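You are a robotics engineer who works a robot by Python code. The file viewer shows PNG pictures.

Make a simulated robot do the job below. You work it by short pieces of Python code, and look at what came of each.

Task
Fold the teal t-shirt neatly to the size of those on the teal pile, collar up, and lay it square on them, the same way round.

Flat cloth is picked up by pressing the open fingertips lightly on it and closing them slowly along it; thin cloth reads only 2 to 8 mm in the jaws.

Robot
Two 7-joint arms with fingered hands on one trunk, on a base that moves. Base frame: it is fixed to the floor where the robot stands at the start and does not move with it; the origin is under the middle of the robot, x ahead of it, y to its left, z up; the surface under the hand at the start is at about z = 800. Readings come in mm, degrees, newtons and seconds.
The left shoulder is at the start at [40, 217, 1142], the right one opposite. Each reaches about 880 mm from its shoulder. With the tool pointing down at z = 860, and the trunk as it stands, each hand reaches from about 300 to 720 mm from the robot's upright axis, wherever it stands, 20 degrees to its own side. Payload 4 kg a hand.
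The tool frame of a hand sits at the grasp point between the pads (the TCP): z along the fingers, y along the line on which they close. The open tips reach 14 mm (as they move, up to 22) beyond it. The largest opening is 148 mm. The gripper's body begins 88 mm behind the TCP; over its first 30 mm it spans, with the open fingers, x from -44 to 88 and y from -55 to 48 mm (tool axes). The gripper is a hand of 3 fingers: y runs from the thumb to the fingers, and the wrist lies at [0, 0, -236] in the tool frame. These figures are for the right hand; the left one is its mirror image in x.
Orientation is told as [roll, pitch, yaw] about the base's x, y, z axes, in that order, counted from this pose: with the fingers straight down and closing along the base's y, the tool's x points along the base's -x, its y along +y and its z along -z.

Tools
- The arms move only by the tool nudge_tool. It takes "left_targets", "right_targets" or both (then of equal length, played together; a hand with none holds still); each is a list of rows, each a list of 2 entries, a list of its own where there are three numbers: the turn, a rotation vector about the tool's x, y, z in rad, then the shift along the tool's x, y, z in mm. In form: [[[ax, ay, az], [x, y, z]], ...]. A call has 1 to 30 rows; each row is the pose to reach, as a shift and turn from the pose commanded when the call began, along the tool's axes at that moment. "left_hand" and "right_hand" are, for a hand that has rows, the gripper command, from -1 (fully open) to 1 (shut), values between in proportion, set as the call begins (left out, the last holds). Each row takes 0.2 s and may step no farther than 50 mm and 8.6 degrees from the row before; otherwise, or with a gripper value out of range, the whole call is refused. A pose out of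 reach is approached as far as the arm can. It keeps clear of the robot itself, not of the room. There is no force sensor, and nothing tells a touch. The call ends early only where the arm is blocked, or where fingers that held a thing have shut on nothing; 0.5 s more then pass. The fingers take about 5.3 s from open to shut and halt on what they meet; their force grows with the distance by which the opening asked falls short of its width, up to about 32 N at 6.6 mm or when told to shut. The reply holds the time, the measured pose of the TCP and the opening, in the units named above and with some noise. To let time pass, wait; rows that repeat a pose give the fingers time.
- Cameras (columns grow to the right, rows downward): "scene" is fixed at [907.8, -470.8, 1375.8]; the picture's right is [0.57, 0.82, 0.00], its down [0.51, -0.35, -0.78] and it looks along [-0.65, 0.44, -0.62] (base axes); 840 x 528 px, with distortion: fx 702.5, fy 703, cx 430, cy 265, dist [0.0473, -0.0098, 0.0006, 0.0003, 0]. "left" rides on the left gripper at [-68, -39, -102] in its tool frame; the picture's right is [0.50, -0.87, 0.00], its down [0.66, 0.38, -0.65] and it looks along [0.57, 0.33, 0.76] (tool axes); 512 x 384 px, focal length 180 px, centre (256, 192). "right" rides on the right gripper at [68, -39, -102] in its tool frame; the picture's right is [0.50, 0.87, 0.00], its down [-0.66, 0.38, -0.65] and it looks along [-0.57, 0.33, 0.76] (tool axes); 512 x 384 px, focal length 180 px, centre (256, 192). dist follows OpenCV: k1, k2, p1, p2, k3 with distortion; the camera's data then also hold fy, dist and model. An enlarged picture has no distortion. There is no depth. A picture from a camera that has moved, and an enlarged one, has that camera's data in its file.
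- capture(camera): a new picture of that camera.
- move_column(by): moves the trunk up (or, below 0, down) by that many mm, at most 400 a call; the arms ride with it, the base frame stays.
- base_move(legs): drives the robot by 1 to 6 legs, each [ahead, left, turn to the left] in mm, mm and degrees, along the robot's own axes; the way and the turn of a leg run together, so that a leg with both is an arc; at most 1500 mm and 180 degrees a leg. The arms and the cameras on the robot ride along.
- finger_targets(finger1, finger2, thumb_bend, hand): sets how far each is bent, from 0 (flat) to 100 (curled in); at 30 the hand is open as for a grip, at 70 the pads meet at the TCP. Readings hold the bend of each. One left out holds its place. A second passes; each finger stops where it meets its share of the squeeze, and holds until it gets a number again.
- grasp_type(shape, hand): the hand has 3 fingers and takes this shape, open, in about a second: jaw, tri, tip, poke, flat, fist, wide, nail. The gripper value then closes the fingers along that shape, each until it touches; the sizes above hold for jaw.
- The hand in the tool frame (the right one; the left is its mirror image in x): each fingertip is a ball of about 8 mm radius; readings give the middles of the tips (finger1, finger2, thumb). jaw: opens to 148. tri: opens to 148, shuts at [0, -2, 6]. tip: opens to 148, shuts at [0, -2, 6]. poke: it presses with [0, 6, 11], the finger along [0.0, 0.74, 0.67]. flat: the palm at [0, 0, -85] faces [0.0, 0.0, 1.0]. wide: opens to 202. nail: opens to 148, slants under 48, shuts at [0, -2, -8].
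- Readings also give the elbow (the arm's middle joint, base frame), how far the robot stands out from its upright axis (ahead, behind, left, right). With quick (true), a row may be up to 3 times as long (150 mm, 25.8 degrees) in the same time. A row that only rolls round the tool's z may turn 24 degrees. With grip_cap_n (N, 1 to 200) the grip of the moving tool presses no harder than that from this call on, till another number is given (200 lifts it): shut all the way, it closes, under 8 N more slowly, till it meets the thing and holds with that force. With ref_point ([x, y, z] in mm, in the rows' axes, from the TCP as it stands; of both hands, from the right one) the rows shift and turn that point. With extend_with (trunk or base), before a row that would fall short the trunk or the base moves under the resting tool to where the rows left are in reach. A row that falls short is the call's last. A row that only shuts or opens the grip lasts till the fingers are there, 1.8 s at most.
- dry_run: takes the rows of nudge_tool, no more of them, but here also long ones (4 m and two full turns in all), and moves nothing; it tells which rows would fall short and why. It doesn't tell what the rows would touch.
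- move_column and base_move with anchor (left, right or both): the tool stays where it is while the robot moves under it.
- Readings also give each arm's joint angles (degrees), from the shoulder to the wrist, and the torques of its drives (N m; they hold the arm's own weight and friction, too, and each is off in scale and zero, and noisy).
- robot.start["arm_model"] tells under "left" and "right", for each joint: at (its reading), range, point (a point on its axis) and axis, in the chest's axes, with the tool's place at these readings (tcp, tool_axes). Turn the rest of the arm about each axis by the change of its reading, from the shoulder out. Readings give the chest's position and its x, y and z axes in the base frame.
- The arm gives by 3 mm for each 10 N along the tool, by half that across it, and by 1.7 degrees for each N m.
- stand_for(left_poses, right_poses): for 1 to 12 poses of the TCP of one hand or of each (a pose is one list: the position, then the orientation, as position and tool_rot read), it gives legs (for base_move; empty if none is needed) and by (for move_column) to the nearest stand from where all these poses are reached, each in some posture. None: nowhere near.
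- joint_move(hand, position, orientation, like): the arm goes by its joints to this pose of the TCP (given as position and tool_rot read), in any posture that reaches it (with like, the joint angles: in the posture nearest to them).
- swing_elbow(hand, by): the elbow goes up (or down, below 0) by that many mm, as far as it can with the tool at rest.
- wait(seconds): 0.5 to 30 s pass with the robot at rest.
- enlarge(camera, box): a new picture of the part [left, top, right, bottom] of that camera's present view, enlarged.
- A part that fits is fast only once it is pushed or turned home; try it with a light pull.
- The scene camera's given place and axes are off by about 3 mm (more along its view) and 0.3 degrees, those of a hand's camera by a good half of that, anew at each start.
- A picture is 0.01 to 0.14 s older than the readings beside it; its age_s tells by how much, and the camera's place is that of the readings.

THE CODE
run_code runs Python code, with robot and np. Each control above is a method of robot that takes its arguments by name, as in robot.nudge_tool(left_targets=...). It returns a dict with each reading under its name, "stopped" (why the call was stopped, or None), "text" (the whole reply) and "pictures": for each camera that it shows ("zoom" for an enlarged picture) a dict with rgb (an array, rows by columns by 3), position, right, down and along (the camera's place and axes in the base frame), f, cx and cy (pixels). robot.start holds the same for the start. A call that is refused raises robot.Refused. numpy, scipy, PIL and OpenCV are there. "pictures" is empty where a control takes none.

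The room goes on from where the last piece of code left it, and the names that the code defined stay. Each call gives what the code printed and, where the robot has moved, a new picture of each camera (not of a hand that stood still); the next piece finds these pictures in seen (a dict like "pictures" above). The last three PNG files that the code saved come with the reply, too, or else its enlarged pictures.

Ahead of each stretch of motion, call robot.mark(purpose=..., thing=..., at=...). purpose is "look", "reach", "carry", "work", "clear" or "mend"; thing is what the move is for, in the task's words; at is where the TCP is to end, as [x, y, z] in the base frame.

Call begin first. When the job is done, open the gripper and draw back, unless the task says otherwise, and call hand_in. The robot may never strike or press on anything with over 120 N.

Request:
begin()

```text
The code runs in /workdir/runs/start0.
clock: 0.0
left_position: [477.2, 43.7, 1079.7]
left_tool_rot: [0.1, 0.1, 0.0]
left_width: 147.9
left_shape: jaw
left_bend: [30.0, 30.0, 30.0]
left_fingertips: [[-70.4, 41.0, 5.6], [71.0, 41.3, 5.6], [-0.1, -82.2, 5.4]]
left_joint angles: [115.0, 18.1, -94.4, 91.2, -103.8, 113.8, -54.6]
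left_joint torques: [18.4, 0.89, 5.36, -2.05, 0.24, -0.06, 0.08]
left_elbow: [364.0, 301.0, 1291.0]
right_position: [351.8, -285.4, 1070.1]
right_tool_rot: [0.0, 0.0, 0.0]
right_width: 147.9
right_shape: jaw
right_bend: [30.0, 30.0, 30.0]
right_fingertips: [[71.6, 41.1, 5.3], [-71.0, 41.2, 5.1], [0.4, -81.3, 5.7]]
right_joint angles: [103.0, 59.8, -70.0, 125.8, -121.9, 143.3, 105.2]
right_joint torques: [9.06, -1.97, 6.23, -0.37, -0.03, 0.27, 0.1]
right_elbow: [240.0, -518.0, 1199.0]
trunk travel left (down, up): [-313.0, 193.0]
robot x, y, heading: [-3.9, 3.0, -0.0]
stands out: [570.0, 280.0, 360.0, 590.0]
chest position: [4.8, -1.4, 1141.6]
chest axes: [[1.0, 0.0, -0.0042], [0.0, 1.0, 0.0012], [0.0042, -0.0012, 1.0]]
at 0 s; pictures: scene, right, left
```

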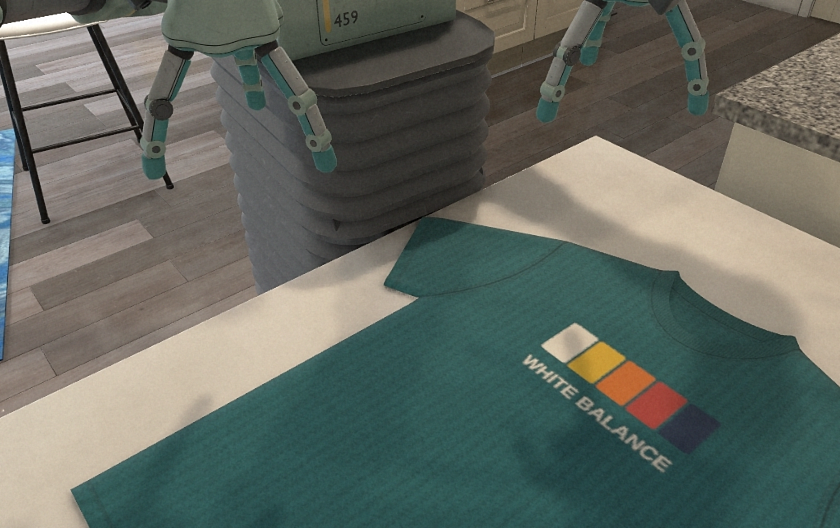

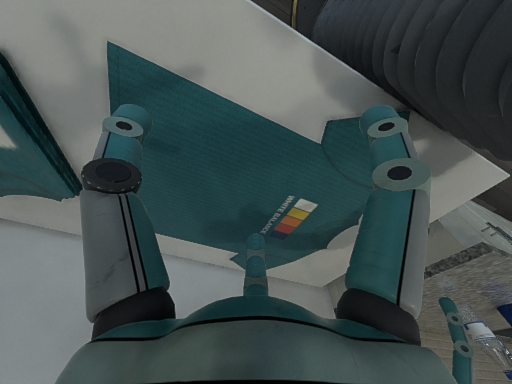

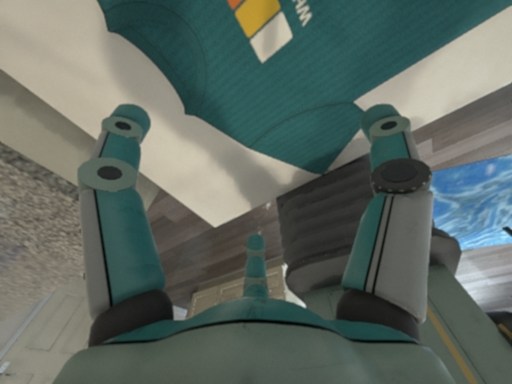

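```python
import cv2, json
from PIL import Image
S=robot.start
print(S.keys())
for k,v in S['pictures'].items():
    print(k,{a:(b if a!='rgb' else b.shape) for a,b in v.items()})
print(S['arm_model'])
def project(p,P):
    P=np.asarray(P,float)
    d=P-np.array(p['position'])
    z=d@np.array(p['along']); x=d@np.array(p['right'])/z; y=d@np.array(p['down'])/z
    if p.get('dist') is not None:
        k1,k2,p1,p2,k3=p['dist']; r2=x*x+y*y
        f=1+k1*r2+k2*r2**2+k3*r2**3
        x,y=x*f+2*p1*x*y+p2*(r2+2*x*x), y*f+p1*(r2+2*y*y)+2*p2*x*y
    return np.stack([p['cx']+p['f']*x,p['cy']+p.get('fy',p['f'])*y],-1),z
def ray(p,u,v):
    x=(u-p['cx'])/p['f']; y=(v-p['cy'])/p.get('fy',p['f'])
    if p.get('dist') is not None:
        q=cv2.undistortPoints(np.array([[[x,y]]],float),np.eye(3),np.array(p['dist'],float))
        x,y=q[0,0]
    return np.array(p['along'])+x*np.array(p['right'])+y*np.array(p['down'])
def onz(p,u,v,z=800):
    d=ray(p,u,v); o=np.array(p['position'],float)
    return o+d*(z-o[2])/d[2]
def ortho(p,z=800,xr=(150,1150),yr=(-1100,500),s=0.75,grid=100,name=None):
    # picture: up = +x, left = +y
    xs=np.arange(xr[1],xr[0],-1/s); ys=np.arange(yr[1],yr[0],-1/s)
    X,Y=np.meshgrid(xs,ys,indexing='ij')
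    uv,zz=project(p,np.stack([X,Y,np.full_like(X,z)],-1))
    uv[zz<1]=-100
    if p.get('dist') is not None:
        d=np.stack([X,Y,np.full_like(X,z)],-1)-np.array(p['position'])
        bad=(np.linalg.norm(d,axis=-1)/np.maximum(zz,1e-3))>1.4
        uv[bad]=-100
    im=cv2.remap(np.ascontiguousarray(p['rgb']),uv[...,0].astype('f4'),uv[...,1].astype('f4'),cv2.INTER_CUBIC)
    if grid:
        ov=im.copy()
        for x in range(int(np.ceil(xr[0]/grid))*grid,int(xr[1])+1,grid):
            r=int(round((xr[1]-x)*s)); cv2.line(ov,(0,r),(im.shape[1],r),(255,255,0),1); cv2.putText(im,str(x),(2,r-2),0,0.4,(255,0,0),1);cv2.putText(ov,str(x),(2,r-2),0,0.4,(255,0,0),1)
        for y in range(int(np.ceil(yr[0]/grid))*grid,int(yr[1])+1,grid):
            c=int(round((yr[1]-y)*s)); cv2.line(ov,(c,0),(c,im.shape[0]),(255,255,0),1); cv2.putText(im,str(y),(c+2,12),0,0.4,(255,0,0),1);cv2.putText(ov,str(y),(c+2,12),0,0.4,(255,0,0),1)
        im=cv2.addWeighted(im,0.7,ov,0.3,0)
    if name: Image.fromarray(im).save(name)
    return im
for k,v in S['pictures'].items(): ortho(v,name=f'o_{k}.png')
```

```text
dict_keys(['stopped', 'text', 'clock', 'left_position', 'left_tool_rot', 'left_width', 'left_shape', 'left_bend', 'left_fingertips', 'left_joint angles', 'left_joint torques', 'left_elbow', 'right_position', 'right_tool_rot', 'right_width', 'right_shape', 'right_bend', 'right_fingertips', 'right_joint angles', 'right_joint torques', 'right_elbow', 'trunk travel left (down, up)', 'robot x, y, heading', 'stands out', 'chest position', 'chest axes', 'pictures', 'arm_model'])
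scene {'position': array([ 907.8, -470.8, 1375.8]), 'right': array([0.5671, 0.8237, 0.    ]), 'down': array([ 0.5122, -0.3527, -0.7831]), 'along': array([-0.645 ,  0.4441, -0.6219]), 'f': 702.5, 'cx': 430.0, 'cy': 265.0, 'fy': 703.0, 'dist': array([ 0.0473, -0.0098,  0.0006,  0.0003,  0.    ]), 'model': 'radial', 'age_s': 0.05, 'rgb': (528, 840, 3)}
right {'position': array([ 283.7, -324.2, 1172.3]), 'right': array([-5.018e-01,  8.651e-01, -2.000e-04]), 'down': array([0.6537, 0.3794, 0.6548]), 'along': array([ 0.5665,  0.3284, -0.7558]), 'f': 180.1, 'cx': 256.0, 'cy': 192.0, 'age_s': 0.047, 'rgb': (384, 512, 3)}
left {'position': array([ 544.7,    4.9, 1182.4]), 'right': array([-0.4979, -0.8673, -0.0009]), 'down': array([-0.6561,  0.376 ,  0.6544]), 'along': array([-0.5672,  0.3264, -0.7562]), 'f': 180.1, 'cx': 256.0, 'cy': 192.0, 'age_s': 0.032, 'rgb': (384, 512, 3)}
{'left': {'at': [115.05, 18.08, -94.39, 91.18, -103.8, 113.78, -54.63], 'range': [[-66.0, 170.0], [-23.0, 147.0], [-147.0, 147.0], [2.0, 144.0], [-164.0, 164.0], [-164.0, 164.0], [-172.0, 172.0]], 'point': [[35.2, 147.8, 0.8], [35.2, 218.0, 0.7], [129.4, 252.0, 45.2], [358.5, 303.0, 150.8], [410.7, 226.9, 168.0], [466.4, 46.7, 178.5], [466.8, 46.7, 123.5]], 'axis': [[0.0, -1.0, 0.0012], [-0.4272, 0.0011, 0.9042], [-0.8596, -0.3108, -0.4057], [0.4044, 0.0716, -0.9118], [-0.2946, 0.954, -0.0557], [0.4972, 0.7072, 0.5027], [-0.0071, 0.0015, 1.0]], 'slides': [False, False, False, False, False, False, False], 'tcp': [468.1, 46.4, -57.2], 'tool_axes': [[-1.0, -0.0007, -0.0071], [-0.0007, 1.0, -0.0015], [0.0071, -0.0015, -1.0]]}, 'right': {'at': [102.96, 59.83, -70.05, 125.85, -121.88, 143.27, 105.23], 'range': [[-66.0, 170.0], [-23.0, 147.0], [-147.0, 147.0], [2.0, 144.0], [-164.0, 164.0], [-164.0, 164.0], [-172.0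, 172.0]], 'point': [[35.2, -145.0, 1.2], [35.2, -215.1, 1.2], [88.8, -309.9, 13.9], [235.3, -516.6, 59.1], [285.7, -450.3, 102.3], [340.8, -282.2, 168.7], [341.3, -282.3, 113.7]], 'axis': [[0.0, -1.0, 0.0012], [0.2284, -0.0012, -0.9736], [0.4893, -0.8644, 0.1159], [-0.5019, -0.1705, 0.8479], [0.2915, 0.8897, 0.3514], [-0.2234, 0.8344, -0.5038], [0.0085, -0.0021, -1.0]], 'slides': [False, False, False, False, False, False, False], 'tcp': [342.8, -282.7, -67.0], 'tool_axes': [[-1.0, -0.0002, -0.0085], [-0.0002, 1.0, -0.0021], [0.0085, -0.0021, -1.0]]}}
at 0 s; pictures: o_scene.png, o_right.png, o_left.png
```

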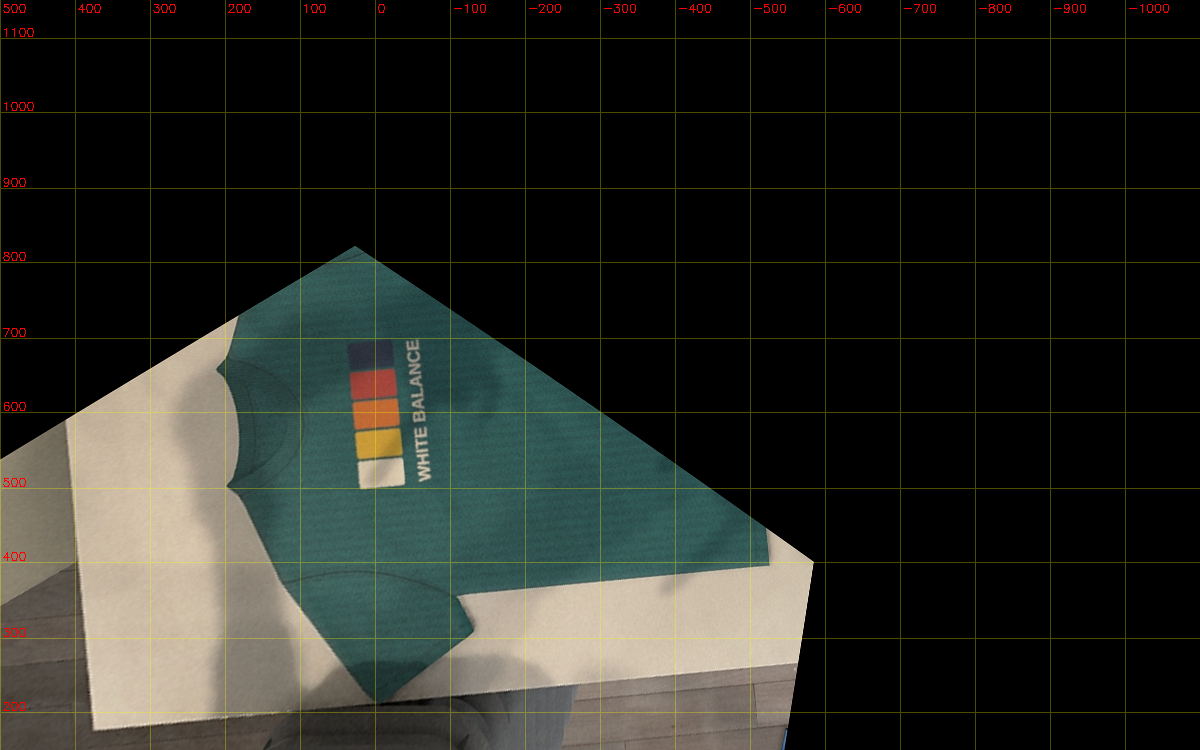

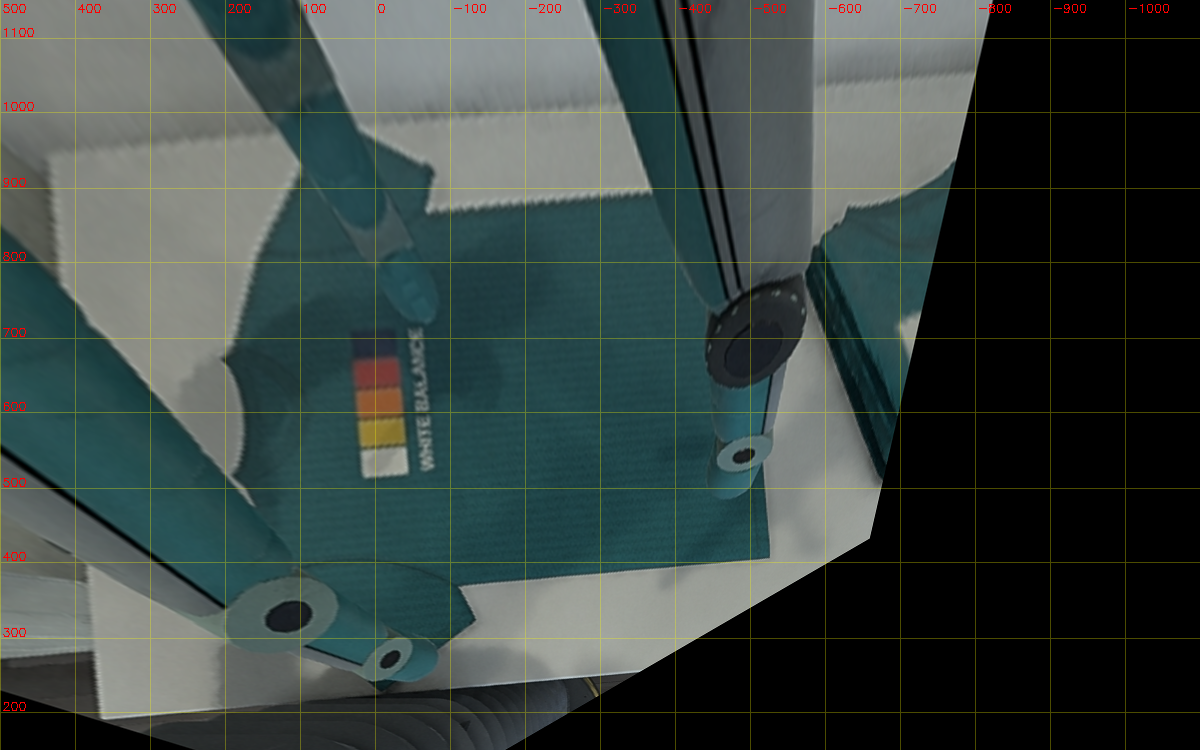

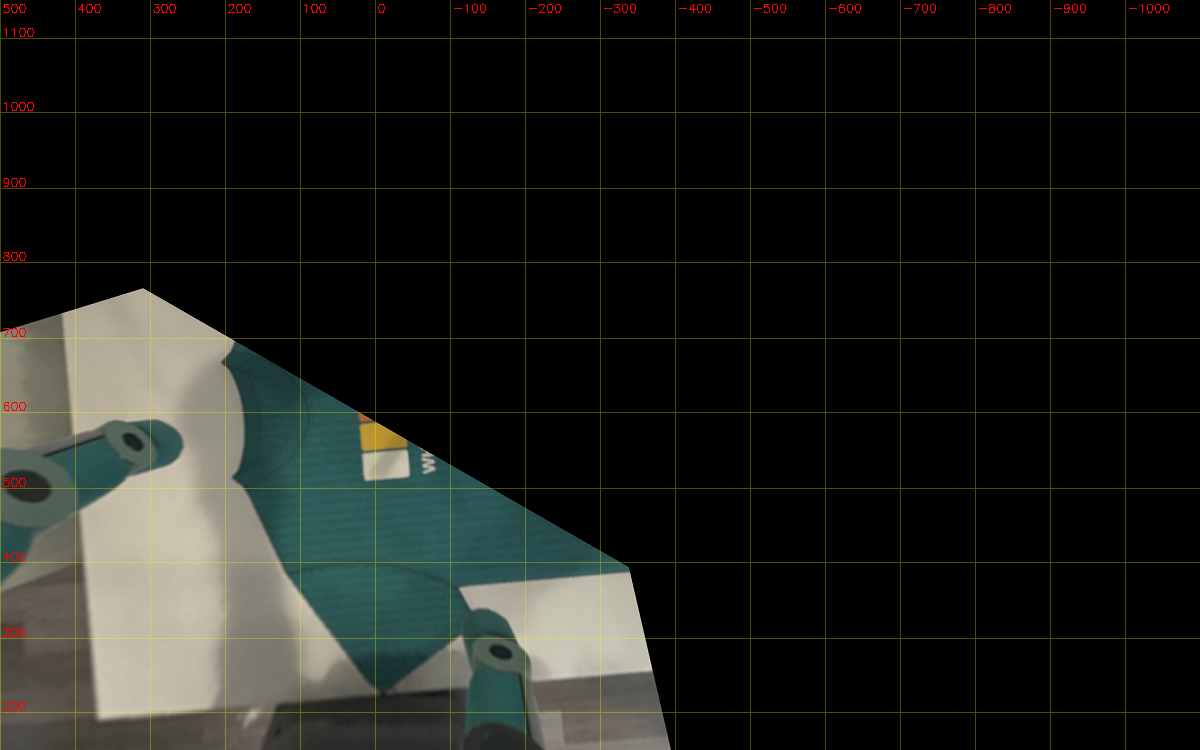

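```python
z1=robot.enlarge(camera='right',box=[0,30,150,230])
z2=robot.enlarge(camera='right',box=[130,150,390,330])
z3=robot.enlarge(camera='scene',box=[520,200,840,440])
print({a:(b if a!='rgb' else b.shape) for a,b in z1['pictures']['zoom'].items()})
```

```text
{'position': array([ 283.7, -324.2, 1172.3]), 'right': array([-5.018e-01,  8.651e-01, -2.000e-04]), 'down': array([0.6537, 0.3794, 0.6548]), 'along': array([ 0.5665,  0.3284, -0.7558]), 'f': 345.8, 'cx': 491.5, 'cy': 311.0, 'age_s': 0.047, 'rgb': (384, 512, 3)}
at 0 s; pictures: 002_zoom.png, 003_zoom.png, 004_zoom.png
```

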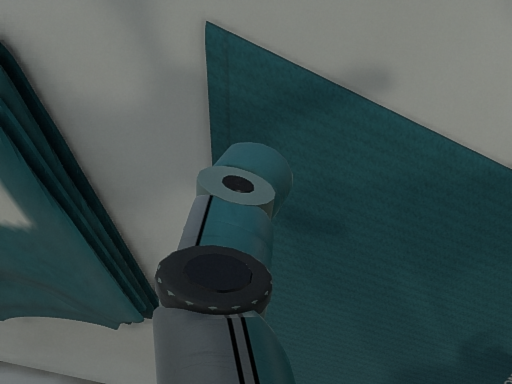

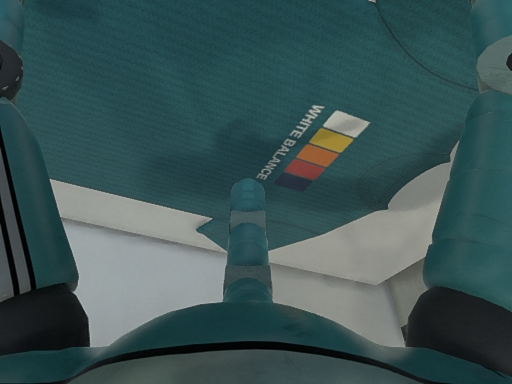

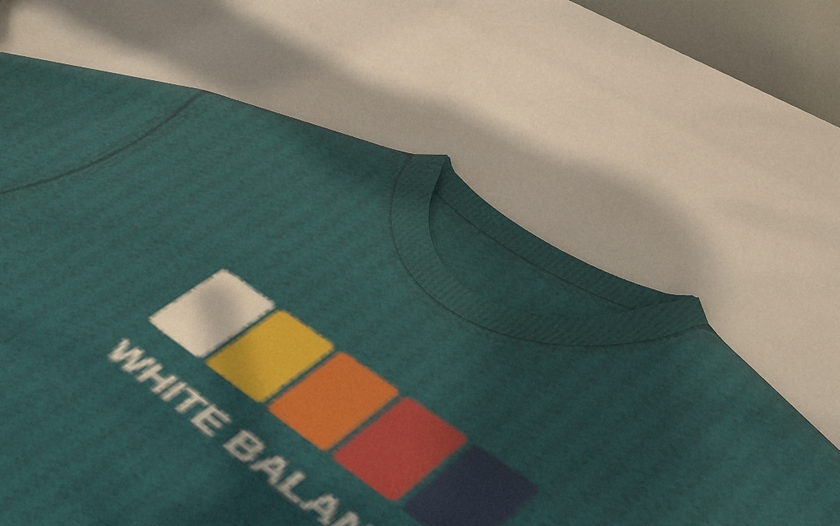

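```python
za=robot.enlarge(camera='scene',box=[50,440,190,528])['pictures']['zoom']
zb=robot.enlarge(camera='scene',box=[350,205,510,305])['pictures']['zoom']
zc=robot.enlarge(camera='right',box=[0,40,112,208])['pictures']['zoom']
def tri(obs):
    A=np.zeros((3,3)); b=np.zeros(3)
    for p,u,v in obs:
        d=ray(p,u,v); d/=np.linalg.norm(d); M=np.eye(3)-np.outer(d,d); A+=M; b+=M@np.array(p['position'])
    X=np.linalg.solve(A,b)
    return X.round(1),[np.round(project(p,X)[0]-[u,v],1) for p,u,v in obs]
P=S['pictures']
print('hem',tri([(P['scene'],71,489),(P['right'],107.5,41.5)]))
print('armpit',tri([(P['scene'],418,297),(P['right'],321,144),(P['left'],354,102)]))
print('table corner',tri([(P['scene'],596,136),(P['right'],509,176),(P['left'],214,227)]))
print('collar',tri([(P['scene'],678,271),(P['left'],186,114)]))
```

```text
hem (array([ 404.8, -522.4,  807.8]), [array([2., 0.]), array([-1.3, -1. ])])
armpit (array([ 365.9, -112.5,  807.6]), [array([2.1, 1.4]), array([ 0.3, -0.2]), array([1.4, 0.6])])
table corner (array([193.5, 364.1, 804.6]), [array([2. , 2.4]), array([1.8, 0.7]), array([1.2, 0.4])])
collar (array([512.8, 182.4, 813.7]), [array([ 0.2, -0. ]), array([0.1, 0. ])])
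at 0 s; pictures: 005_zoom.png, 006_zoom.png, 007_zoom.png
```

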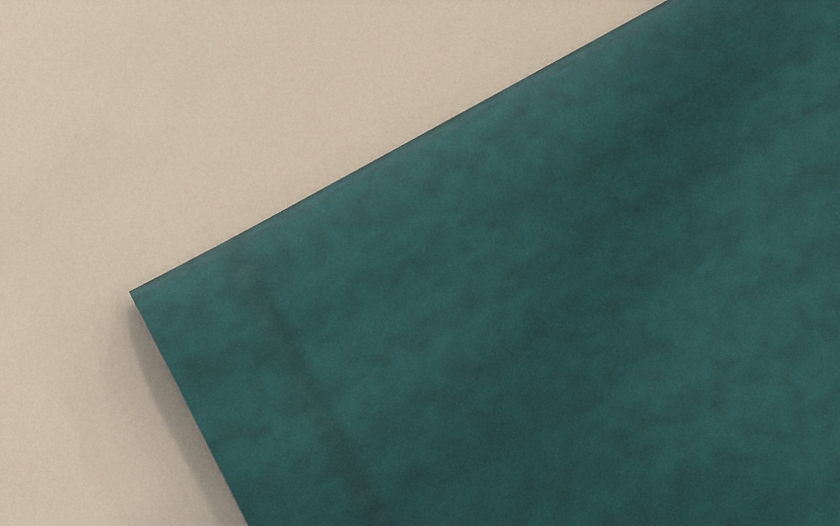

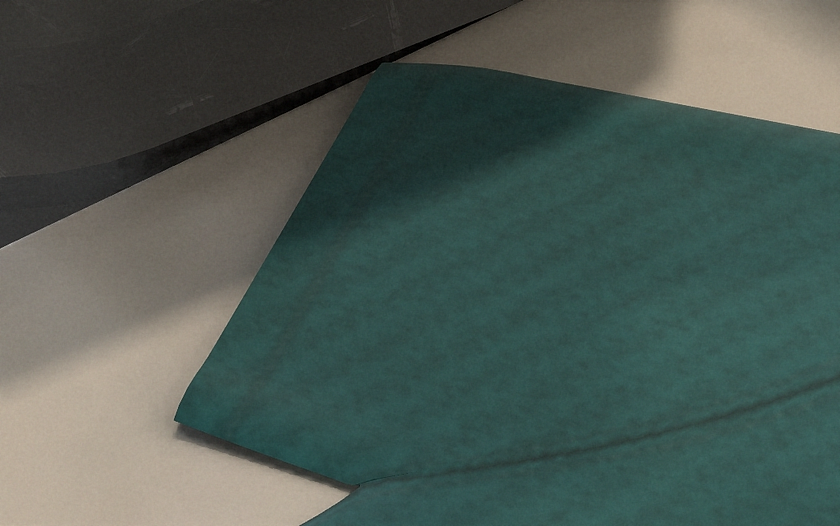

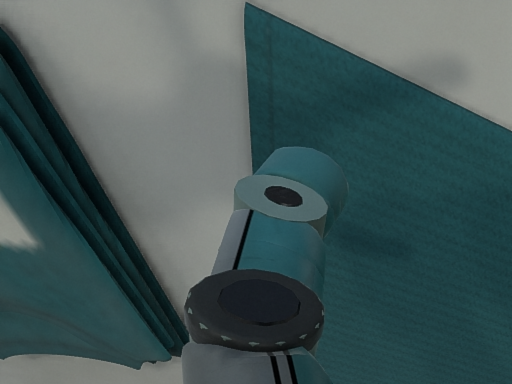

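```python
from scipy.spatial.transform import Rotation as Rot, Slerp
R0=np.diag([-1.,1,-1])
def RPY(r,p,y): return Rot.from_euler('xyz',[r,p,y],degrees=True).as_matrix()@R0
def toRPY(R): return Rot.from_matrix(R@R0.T).as_euler('xyz',degrees=True)
TH=np.radians(5.3); U=np.array([np.cos(TH),np.sin(TH),0]); V=np.array([-np.sin(TH),np.cos(TH),0]); Z=np.array([0,0,1.])
def W(u,v,z): return u*U+v*V+z*Z
def T(p): p=np.asarray(p); return np.array([p@U,p@V,p[2]])
last=S
cmd={}
def sync(r,hands=('left','right')):
    for h in hands: cmd[h]=(np.array(r[h+'_position'],float),RPY(*r[h+'_tool_rot']))
sync(S)
def rows(h,poses):
    p0,Ra=cmd[h]
    return [[Rot.from_matrix(Ra.T@R).as_rotvec().tolist(),(Ra.T@(np.asarray(p)-p0)).tolist()] for p,R in poses]
def show(r):
    print('t',r['clock'],'stopped',r['stopped'],'base',r['robot x, y, heading'],'chest',r['chest position'])
    for h in('left','right'):
        print(h,r[h+'_position'],'uvz',T(r[h+'_position']).round(1),r[h+'_tool_rot'],'w',r[h+'_width'],'tips',r[h+'_fingertips'],'bend',r[h+'_bend'],'\n   q',r[h+'_joint angles'],'tq',r[h+'_joint torques'],'elbow',r[h+'_elbow'])
def pose6(p,R): return list(map(float,p))+list(map(float,toRPY(R)))
for yaw in (95.3,-84.7):
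    L=[pose6(W(476,85,815),RPY(0,0,yaw)),pose6(W(476,85,1090),RPY(0,0,yaw)),pose6(W(620,85,815),RPY(0,0,yaw)),pose6(W(350,85,815),RPY(0,0,yaw))]
    Rr=[pose6(W(476,-530,815),RPY(0,0,yaw)),pose6(W(476,-530,1090),RPY(0,0,yaw)),pose6(W(620,-530,815),RPY(0,0,yaw)),pose6(W(350,-530,815),RPY(0,0,yaw))]
    print(robot.stand_for(left_poses=L,right_poses=Rr)['text'])
print('L+R armpit',tri([(P['right'],321,144),(P['left'],354,102)]),'corner',tri([(P['right'],509,176),(P['left'],214,227)]))
zd=robot.enlarge(camera='right',box=[230,0,512,200])
```

```text
legs: [[75.0, -225.0, 0.0]]
by: -200.0
legs: [[75.0, -225.0, 0.0]]
by: -200.0
L+R armpit (array([ 367. , -111.2,  805. ]), [array([0., 0.]), array([ 0., -0.])]) corner (array([192.7, 371.1, 798.5]), [array([0.7, 0.1]), array([ 0. , -0.3])])
at 0 s; pictures: scene, 010_zoom.png
```

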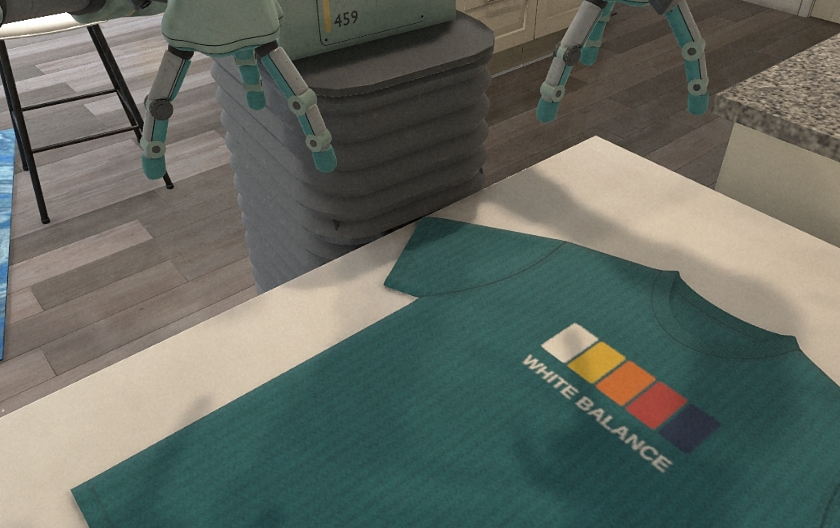

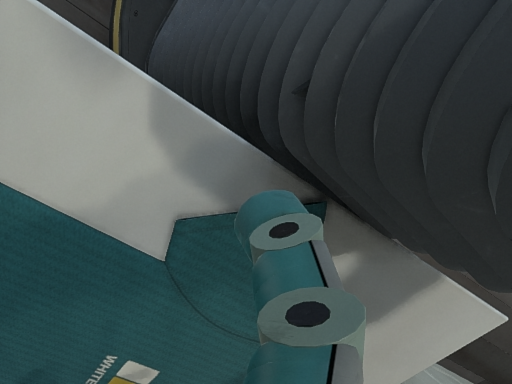

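```python
robot.mark(purpose='reach',thing='teal t-shirt',at=[382,-510,1070])
r=robot.base_move(legs=[[30,-225,0]]); last=r
show(r); sync(r)
```

```text
t 2.3 stopped None base [27.4, -222.6, -0.0] chest [34.8, -227.2, 1141.6]
left [506.9, -182.7, 1079.4] uvz [ 487.9 -228.7 1079.4] [0.2, 0.2, 0.0] w 147.9 tips [[-70.4, 41.0, 5.6], [71.0, 41.3, 5.6], [-0.1, -82.2, 5.4]] bend [30.0, 30.0, 30.0] 
   q [115.1, 18.0, -94.4, 91.1, -103.8, 113.9, -54.7] tq [18.47, 2.57, 5.68, -1.81, 0.24, -0.02, 0.11] elbow [394.0, 76.0, 1291.0]
right [381.7, -511.5, 1069.3] uvz [ 332.8 -544.6 1069.3] [0.2, 0.1, -0.1] w 147.9 tips [[71.6, 41.1, 5.3], [-71.0, 41.2, 5.1], [0.4, -81.3, 5.7]] bend [30.0, 30.0, 30.0] 
   q [102.9, 59.9, -70.0, 125.8, -121.8, 143.2, 105.2] tq [8.73, -2.67, 6.24, -0.16, 0.0, 0.4, 0.08] elbow [270.0, -743.0, 1199.0]
at 2 s; pictures: scene, right, left
```

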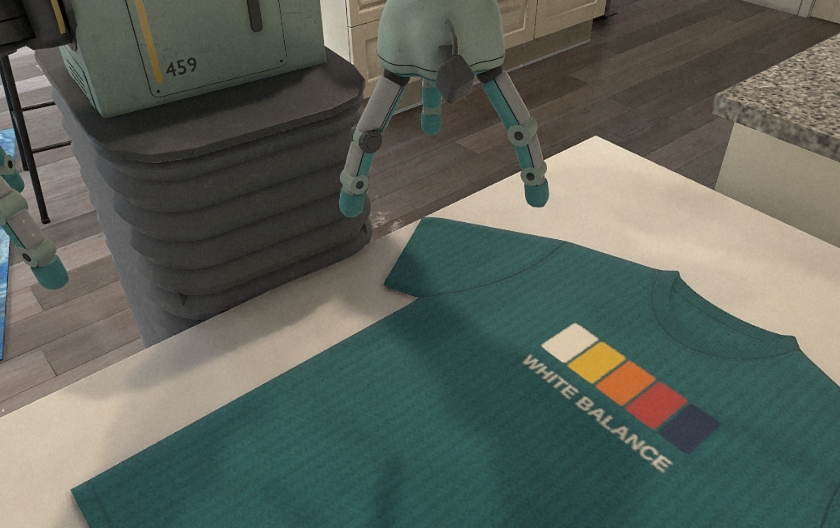

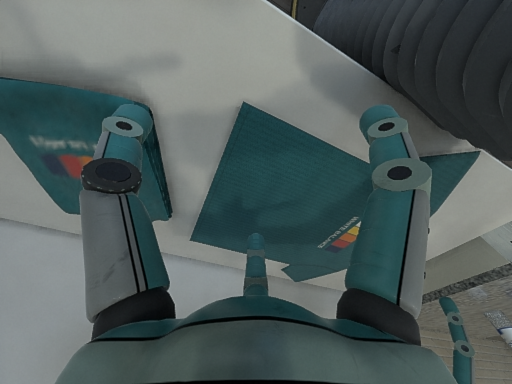

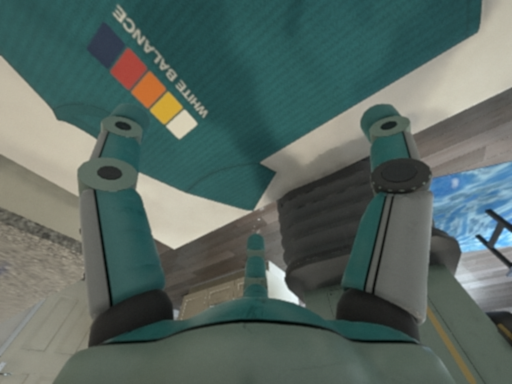

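```python
P1=dict(seen)
ze=robot.enlarge(camera='right',box=[0,60,200,230])['pictures']['zoom']
zf=robot.enlarge(camera='right',box=[0,120,110,225])['pictures']['zoom']
Image.fromarray(cv2.resize(ze['rgb'],None,fx=2,fy=2,interpolation=cv2.INTER_CUBIC)).save('a.png')
ortho(ze,z=845,xr=(300,1000),yr=(-1150,-450),s=1.4,grid=50,name='b.png')
ortho(P1['right'],z=804,xr=(150,1150),yr=(-1200,300),s=0.8,name='c.png')
```

```text
at 2 s; pictures: a.png, b.png, c.png
```

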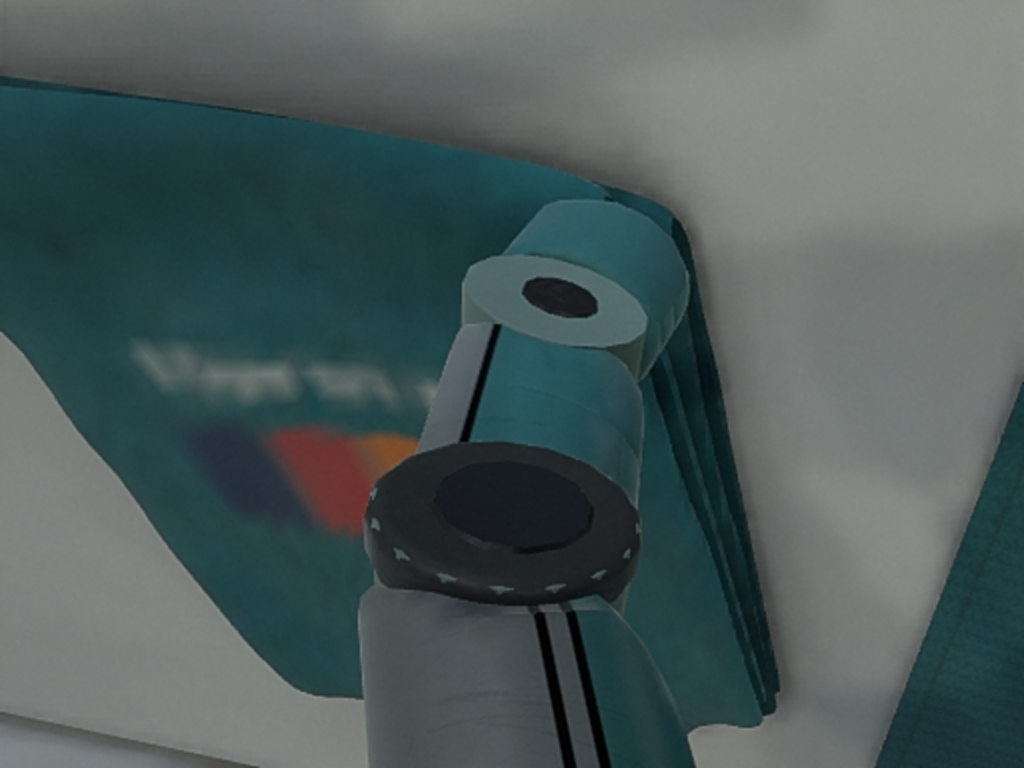

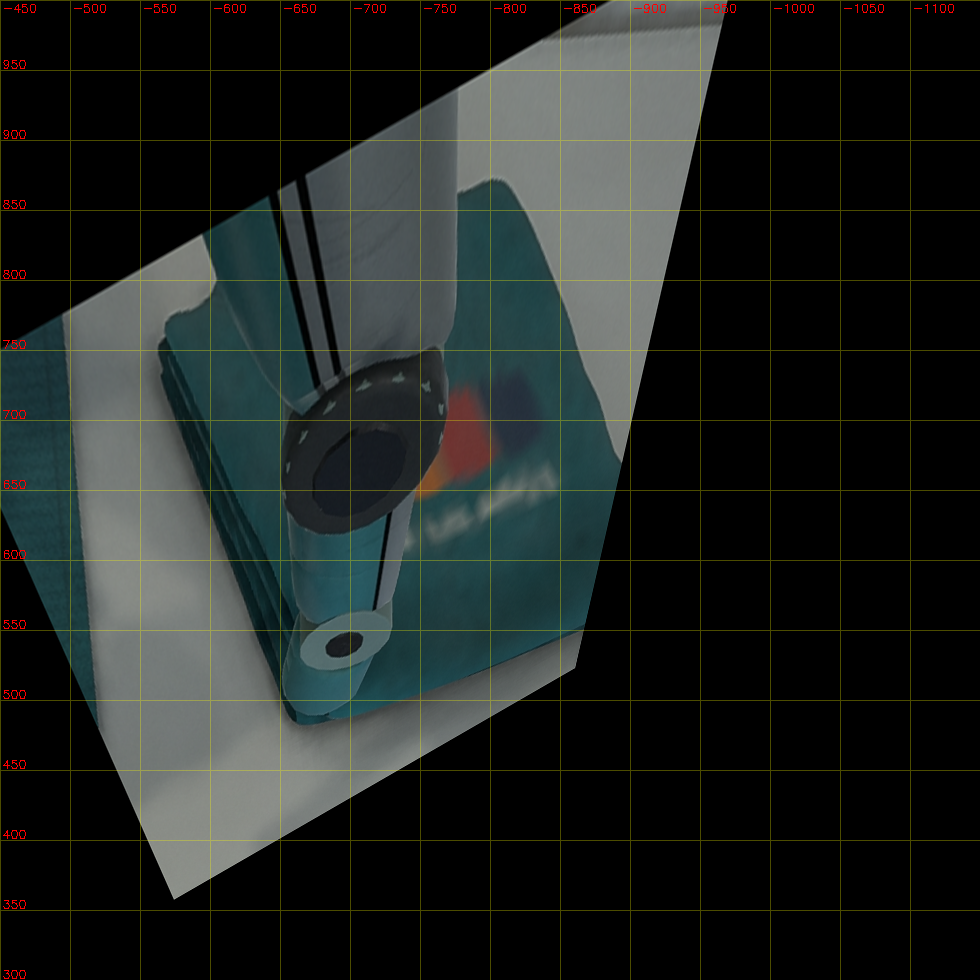

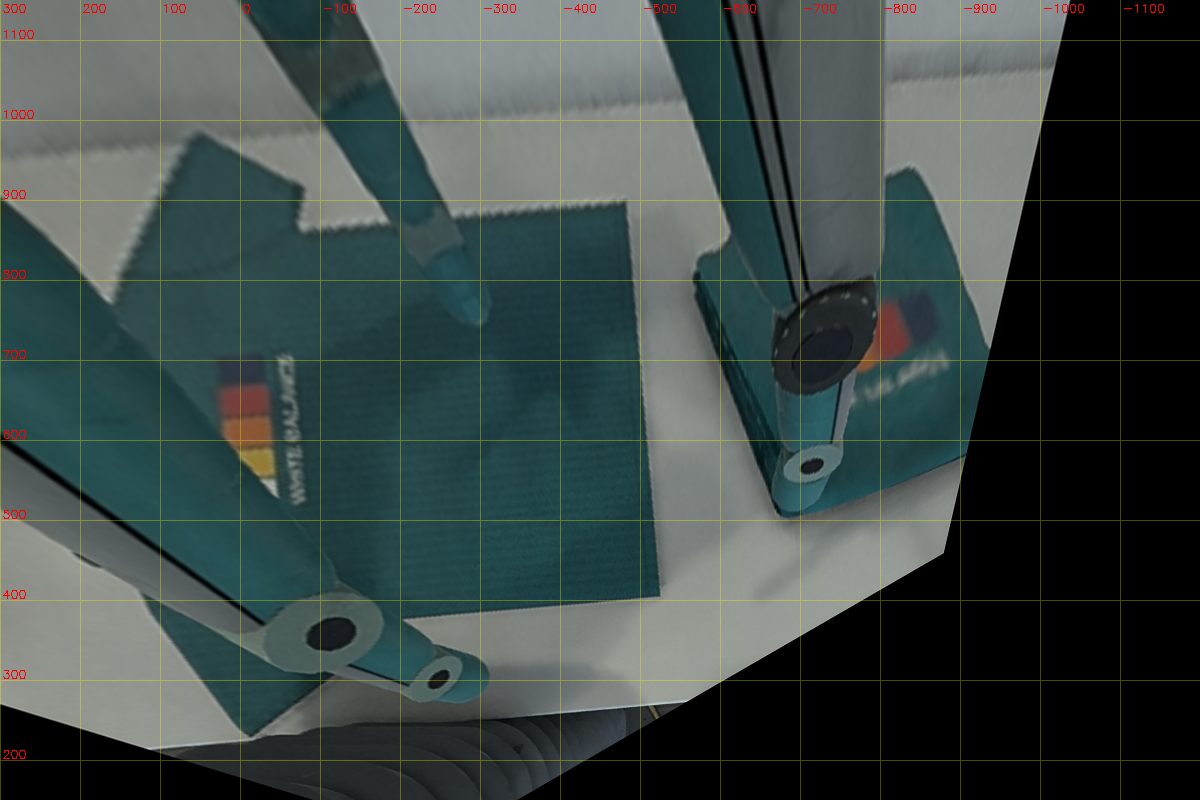

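```python
Image.fromarray(cv2.resize(zc['rgb'][200:384,0:260],None,fx=4,fy=4,interpolation=cv2.INTER_CUBIC)*2).save('a.png')
zg=robot.enlarge(camera='right',box=[120,160,200,235])['pictures']['zoom']
Image.fromarray(cv2.resize(zg['rgb'],None,fx=2,fy=2,interpolation=cv2.INTER_CUBIC)*2).save('b.png')
print(tri([(zc,140,366),(ze,378.5,362.5)]))
print(tri([(zc,186,357),(ze,389,346)]))
print('hem',tri([(P['right'],107.5,41.5),(P1['right'],243.5,101.5)]))
```

```text
(array([ 746.5, -566.6,  869.9]), [array([ 2.6, -6. ]), array([-1.6,  5.4])])
(array([ 788.8, -564.8,  812.5]), [array([ 2.5, -6.7]), array([-1.6,  6.1])])
hem (array([ 406.2, -523.1,  803.2]), [array([-0. , -0.4]), array([-0.1,  0.2])])
at 2 s; pictures: a.png, b.png
```

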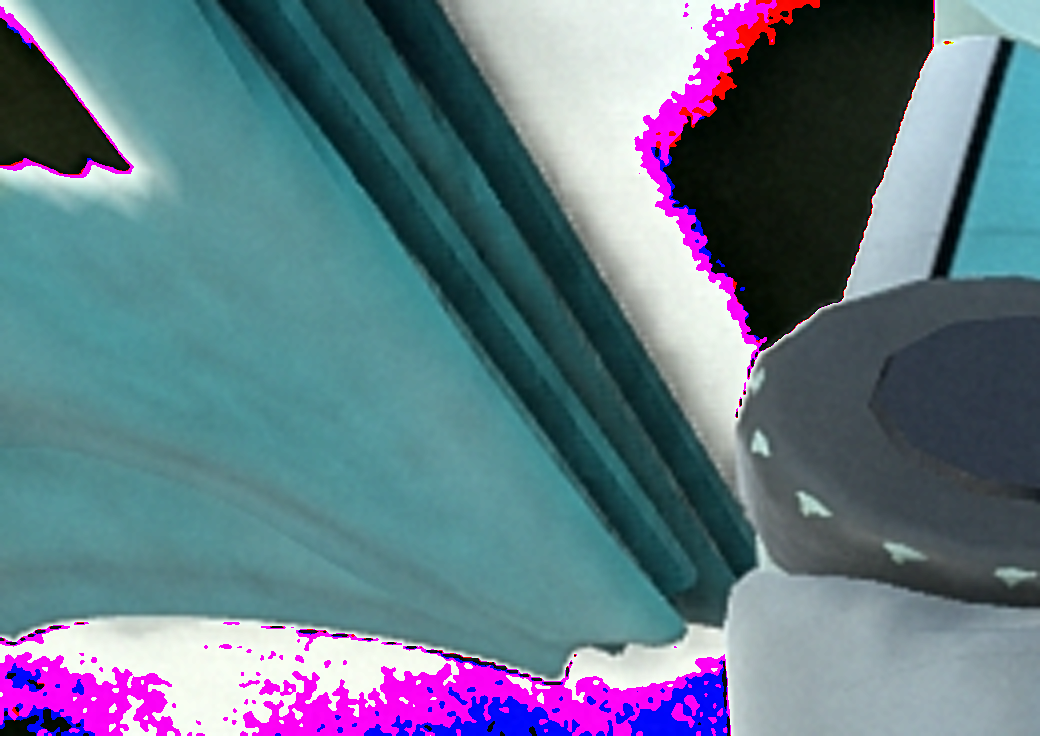

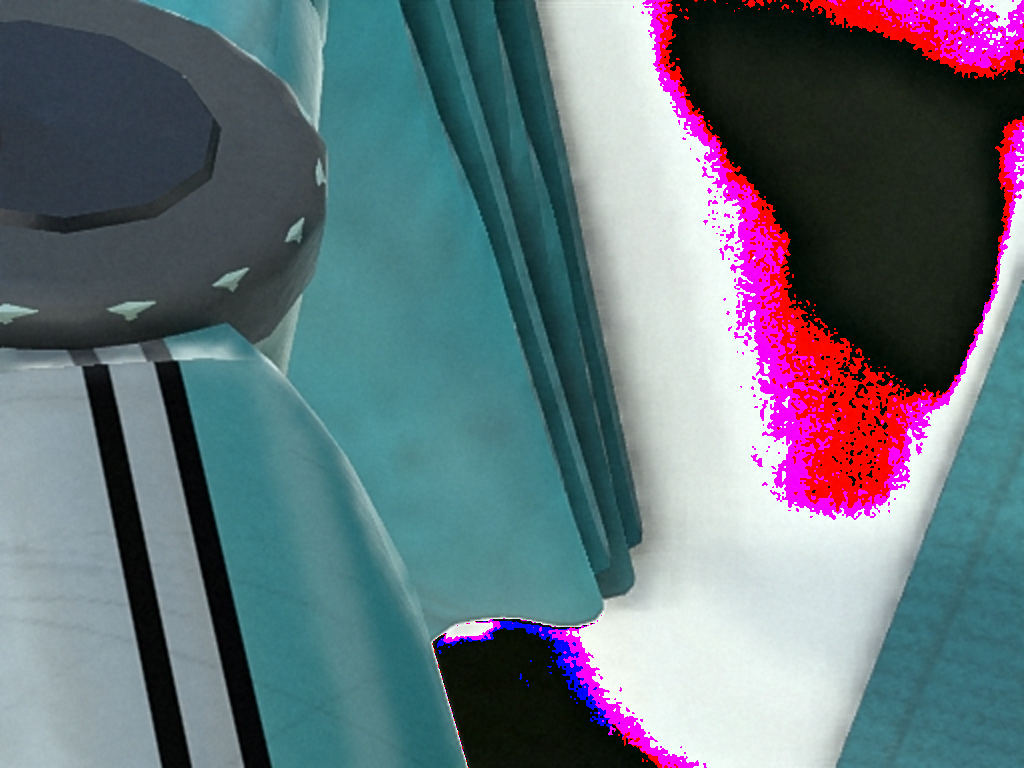

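```python
print('top corner',tri([(zc,686/4,200+634/4),(zg,601/2,617/2)]))
print('2nd corner',tri([(zc,697/4,200+578/4),(zg,608/2,568/2)]))
print('3rd corner',tri([(zc,727/4,200+622/4),(zg,633/2,590/2)]))
def orthoF(p,z,ang,ur,vr,s,grid=50,name=None,gain=1.0):
    a=np.radians(ang); Uu=np.array([np.cos(a),np.sin(a),0]); Vv=np.array([-np.sin(a),np.cos(a),0])
    M=np.stack([Uu,Vv,Z])
    q=dict(p)
    for k in('position','right','down','along'): q[k]=M@np.array(p[k])
    q['rgb']=np.clip(p['rgb'].astype(float)*gain,0,255).astype('u1')
    return ortho(q,z=z,xr=ur,yr=vr,s=s,grid=grid,name=name)
orthoF(P1['left'],804,5.3,(180,800),(-620,250),1.3,name='a.png',gain=1.3)
orthoF(P1['right'],804,5.3,(180,1030),(-620,250),1.2,name='b.png',gain=1.5)
i1=orthoF(ze,850,20,(150,620),(-1120,-720),1.6,gain=1.5); i2=orthoF(zc,850,20,(150,620),(-1120,-720),1.6,gain=1.5)
Image.fromarray(np.hstack([i1,i2])).save('c.png')
```

```text
top corner (array([ 780.7, -566.3,  835.7]), [array([-0.2,  0.3]), array([ 0.2, -0.6])])
2nd corner (array([ 770.3, -569.8,  825.9]), [array([-0.7,  1.1]), array([ 0.9, -2.3])])
3rd corner (array([ 779.3, -561.5,  827. ]), [array([ 0.5, -1.2]), array([-0.8,  2.4])])
at 2 s; pictures: a.png, b.png, c.png
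```

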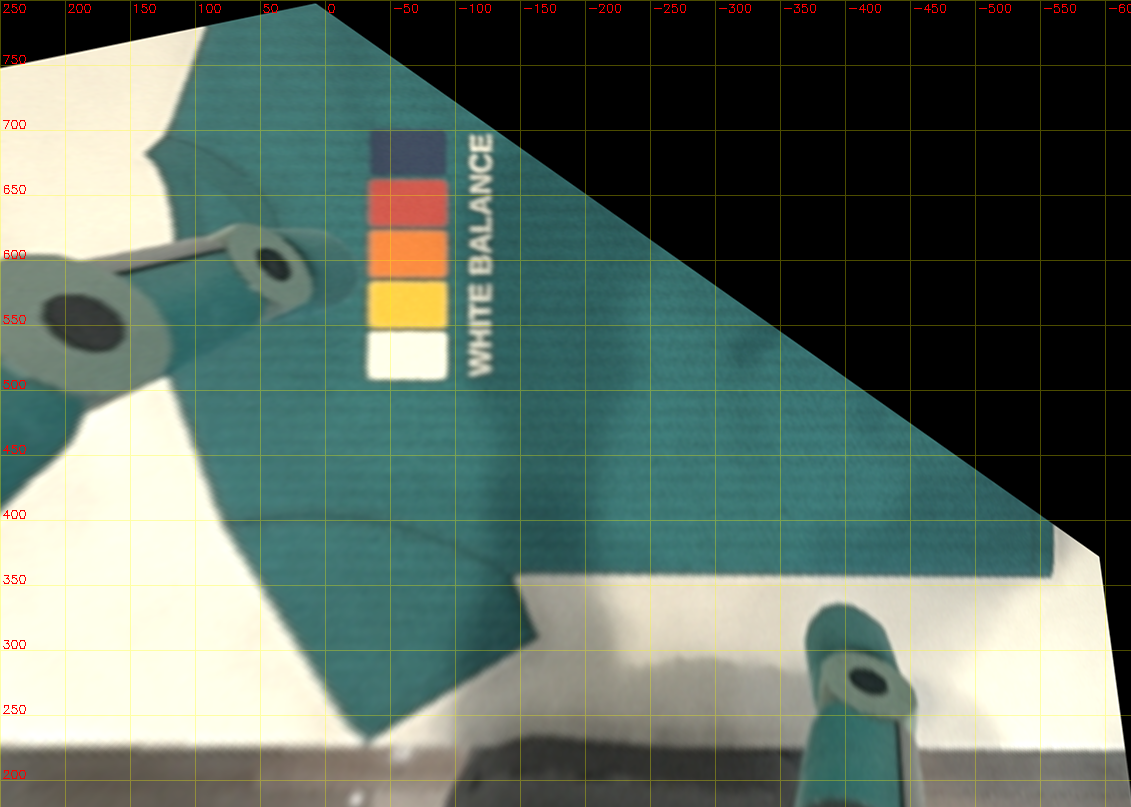

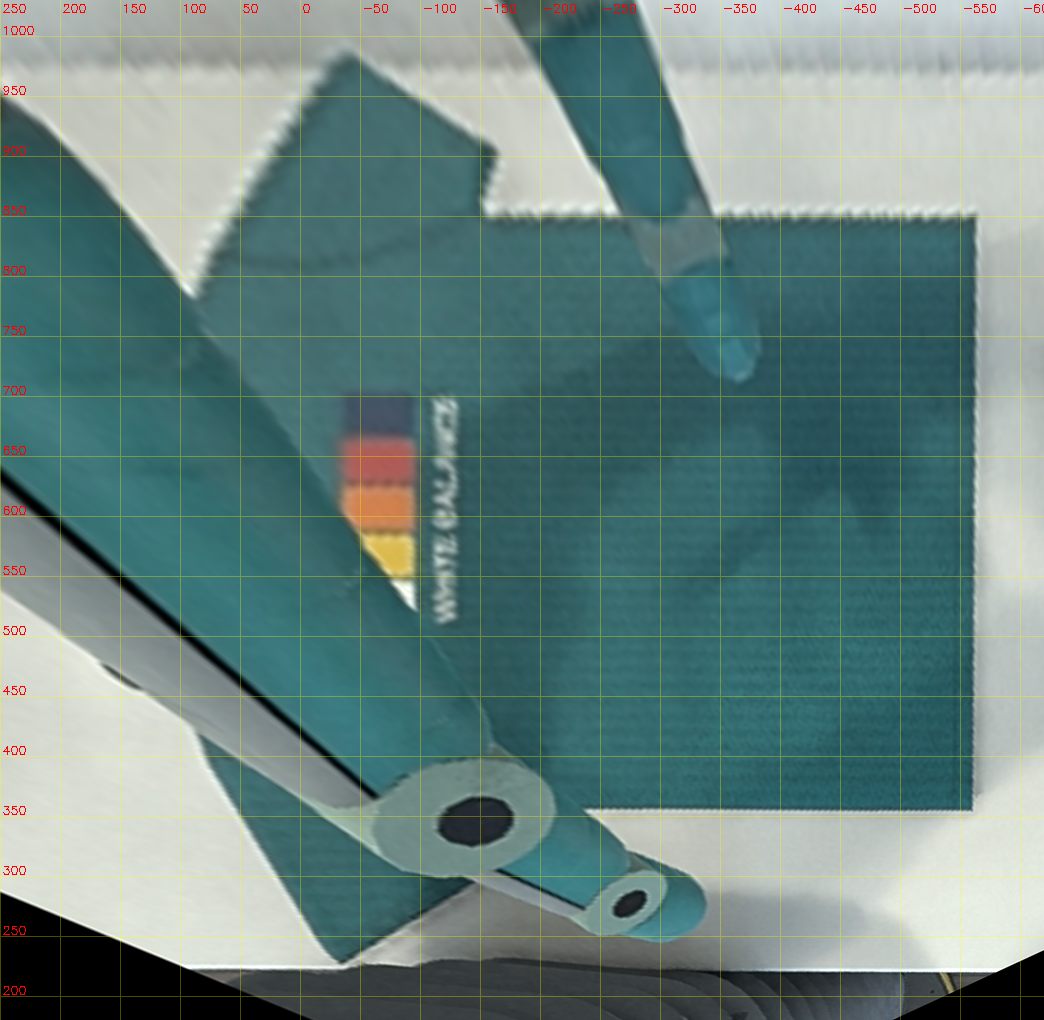

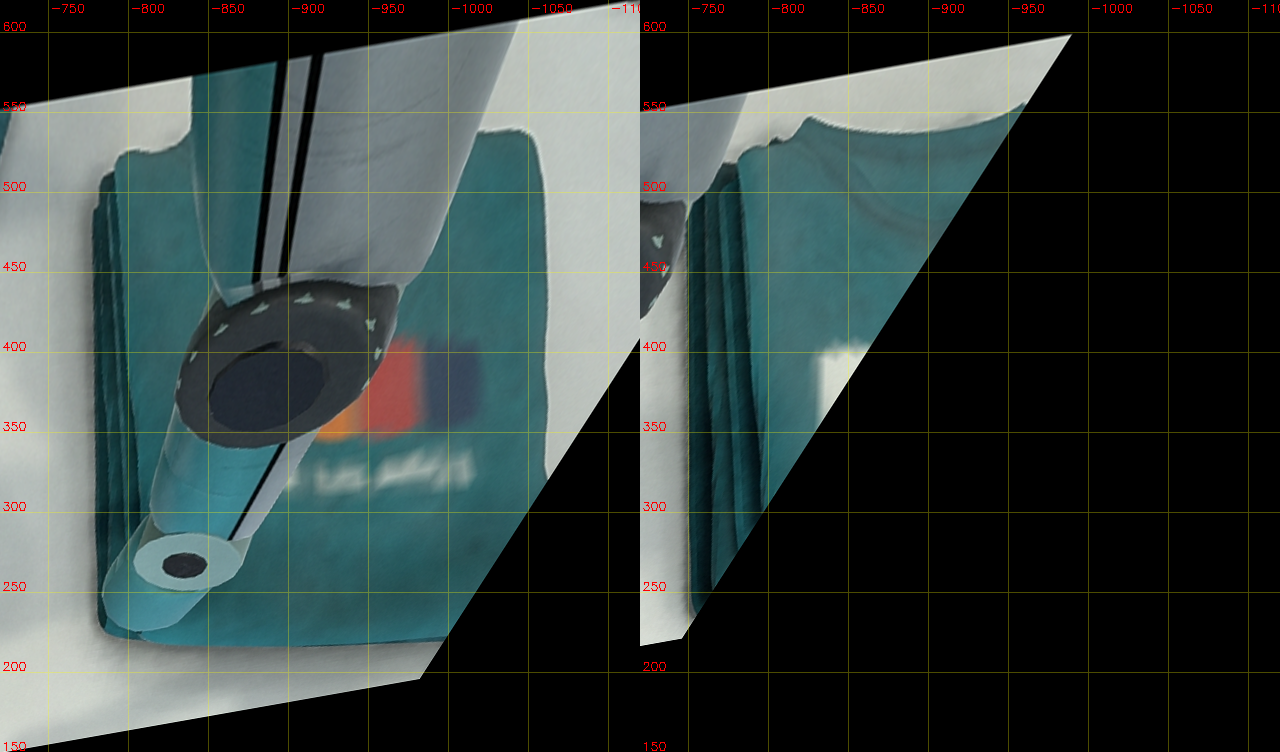

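```python
from scipy.interpolate import CubicSpline, PchipInterpolator
def ease(n,a=0.25):
    t=np.arange(1,n+1)/n; v=1/(1-a)
    return np.where(t<a,v*t*t/(2*a),np.where(t>1-a,1-v*(1-t)**2/(2*a),v*(t-a/2)))
def path(h,wps,n,a=0.25,knots=None):
    ps=np.array([cmd[h][0]]+[np.asarray(w[0],float) for w in wps]); Rs=Rot.from_matrix([cmd[h][1]]+[w[1] for w in wps])
    if knots is None:
        d=np.linalg.norm(np.diff(ps,axis=0),axis=1)+1e-6; knots=np.r_[0,np.cumsum(d)]/d.sum()
    knots=np.array(knots,float); knots[-1]=1
    s=np.clip(ease(n,a),0,1) if a else np.arange(1,n+1)/n
    Pp=PchipInterpolator(knots,ps)(s); Rr=Slerp(knots,Rs)(s).as_matrix()
    return list(zip(Pp,Rr))
def chk(h,poses):
    pr=[cmd[h]]+list(poses)
    return round(max(np.linalg.norm(b[0]-a[0]) for a,b in zip(pr,pr[1:])),1), round(max(np.degrees(Rot.from_matrix(a[1].T@b[1]).magnitude()) for a,b in zip(pr,pr[1:])),1)
def gv(w): return float(1-2*w/148)
def go(L=None,R=None,lw=None,rw=None,dry=False,**kw):
    global last
    a={}
    if L is not None: a['left_targets']=rows('left',L)
    if R is not None: a['right_targets']=rows('right',R)
    if dry:
        print({h:chk(h,p) for h,p in(('left',L),('right',R)) if p is not None})
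        r=robot.dry_run(**a); print(r['text']); return r
    if lw is not None: a['left_hand']=gv(lw)
    if rw is not None: a['right_hand']=gv(rw)
    r=robot.nudge_tool(**a,**kw); last=r
    if L is not None: cmd['left']=L[-1]
    if R is not None: cmd['right']=R[-1]
    show(r)
    for h in('left','right'): print(h,'meas-cmd',(np.array(r[h+'_position'])-cmd[h][0]).round(1))
    if r['stopped']: print(r['text'])
    return r
def RT(tilt=0,yaw=95.3,about=V):
    # tilt>0: fingers point away from the robot
    return Rot.from_rotvec(-np.radians(tilt)*np.asarray(about)).as_matrix()@RPY(0,0,yaw)
print(RT(30)[:,2])
L=path('left',[(W(457,62,862),RT())],18); R=path('right',[(W(457,-522,862),RT())],18)
go(L,R,dry=True)
def seq(v): return [(W(457,v,862),RT()),(W(457,v,815),RT()),(W(520,v,980),RT(15)),(W(650,v,1060),RT(28)),(W(480,v,930),RT(28)),(W(335,v,820),RT(28)),(W(335,v,880),RT(20)),(W(620,v,880),RT(0)),(W(620,v,815),RT(0)),(W(330,v,1070),RT(0))]
go(seq(62),seq(-522),dry=True)
```

```text
[ 0.49786235  0.04618529 -0.8660254 ]
{'left': (np.float64(27.0), np.float64(7.1)), 'right': (np.float64(18.0), np.float64(7.1))}
every row is in reach
left fingertips at the last pose, as now bent (base frame): [[401.0, 173.0, 856.0], [414.0, 32.0, 857.0], [530.0, 114.0, 857.0]]
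right fingertips at the last pose, as now bent (base frame): [[468.0, -550.0, 858.0], [455.0, -409.0, 858.0], [584.0, -468.0, 858.0]]
{'left': (np.float64(386.2), np.float64(95.3)), 'right': (np.float64(386.2), np.float64(95.4))}
left hand would fall short: row 6, 7, 8 (row 6: joint 4 at its end (1 is at the shoulder); short by 126.0 mm and 0.0 degrees; another posture of the arm reaches the last pose; with extend_with the robot looks for a place from which the rows are in reach)
right hand would fall short: row 6, 7 (row 6: joint 4 at its end (1 is at the shoulder); short by 67.0 mm and 0.0 degrees; another posture of the arm reaches the last pose; with extend_with the robot looks for a place from which the rows are in reach)
left fingertips at the last pose, as now bent (base frame): [[274.0, 162.0, 1064.0], [287.0, 20.0, 1064.0], [403.0, 102.0, 1065.0]]
right fingertips at the last pose, as now bent (base frame): [[341.0, -561.0, 1066.0], [328.0, -420.0, 1066.0], [457.0, -479.0, 1066.0]]
at 2 s; pictures: scene
```

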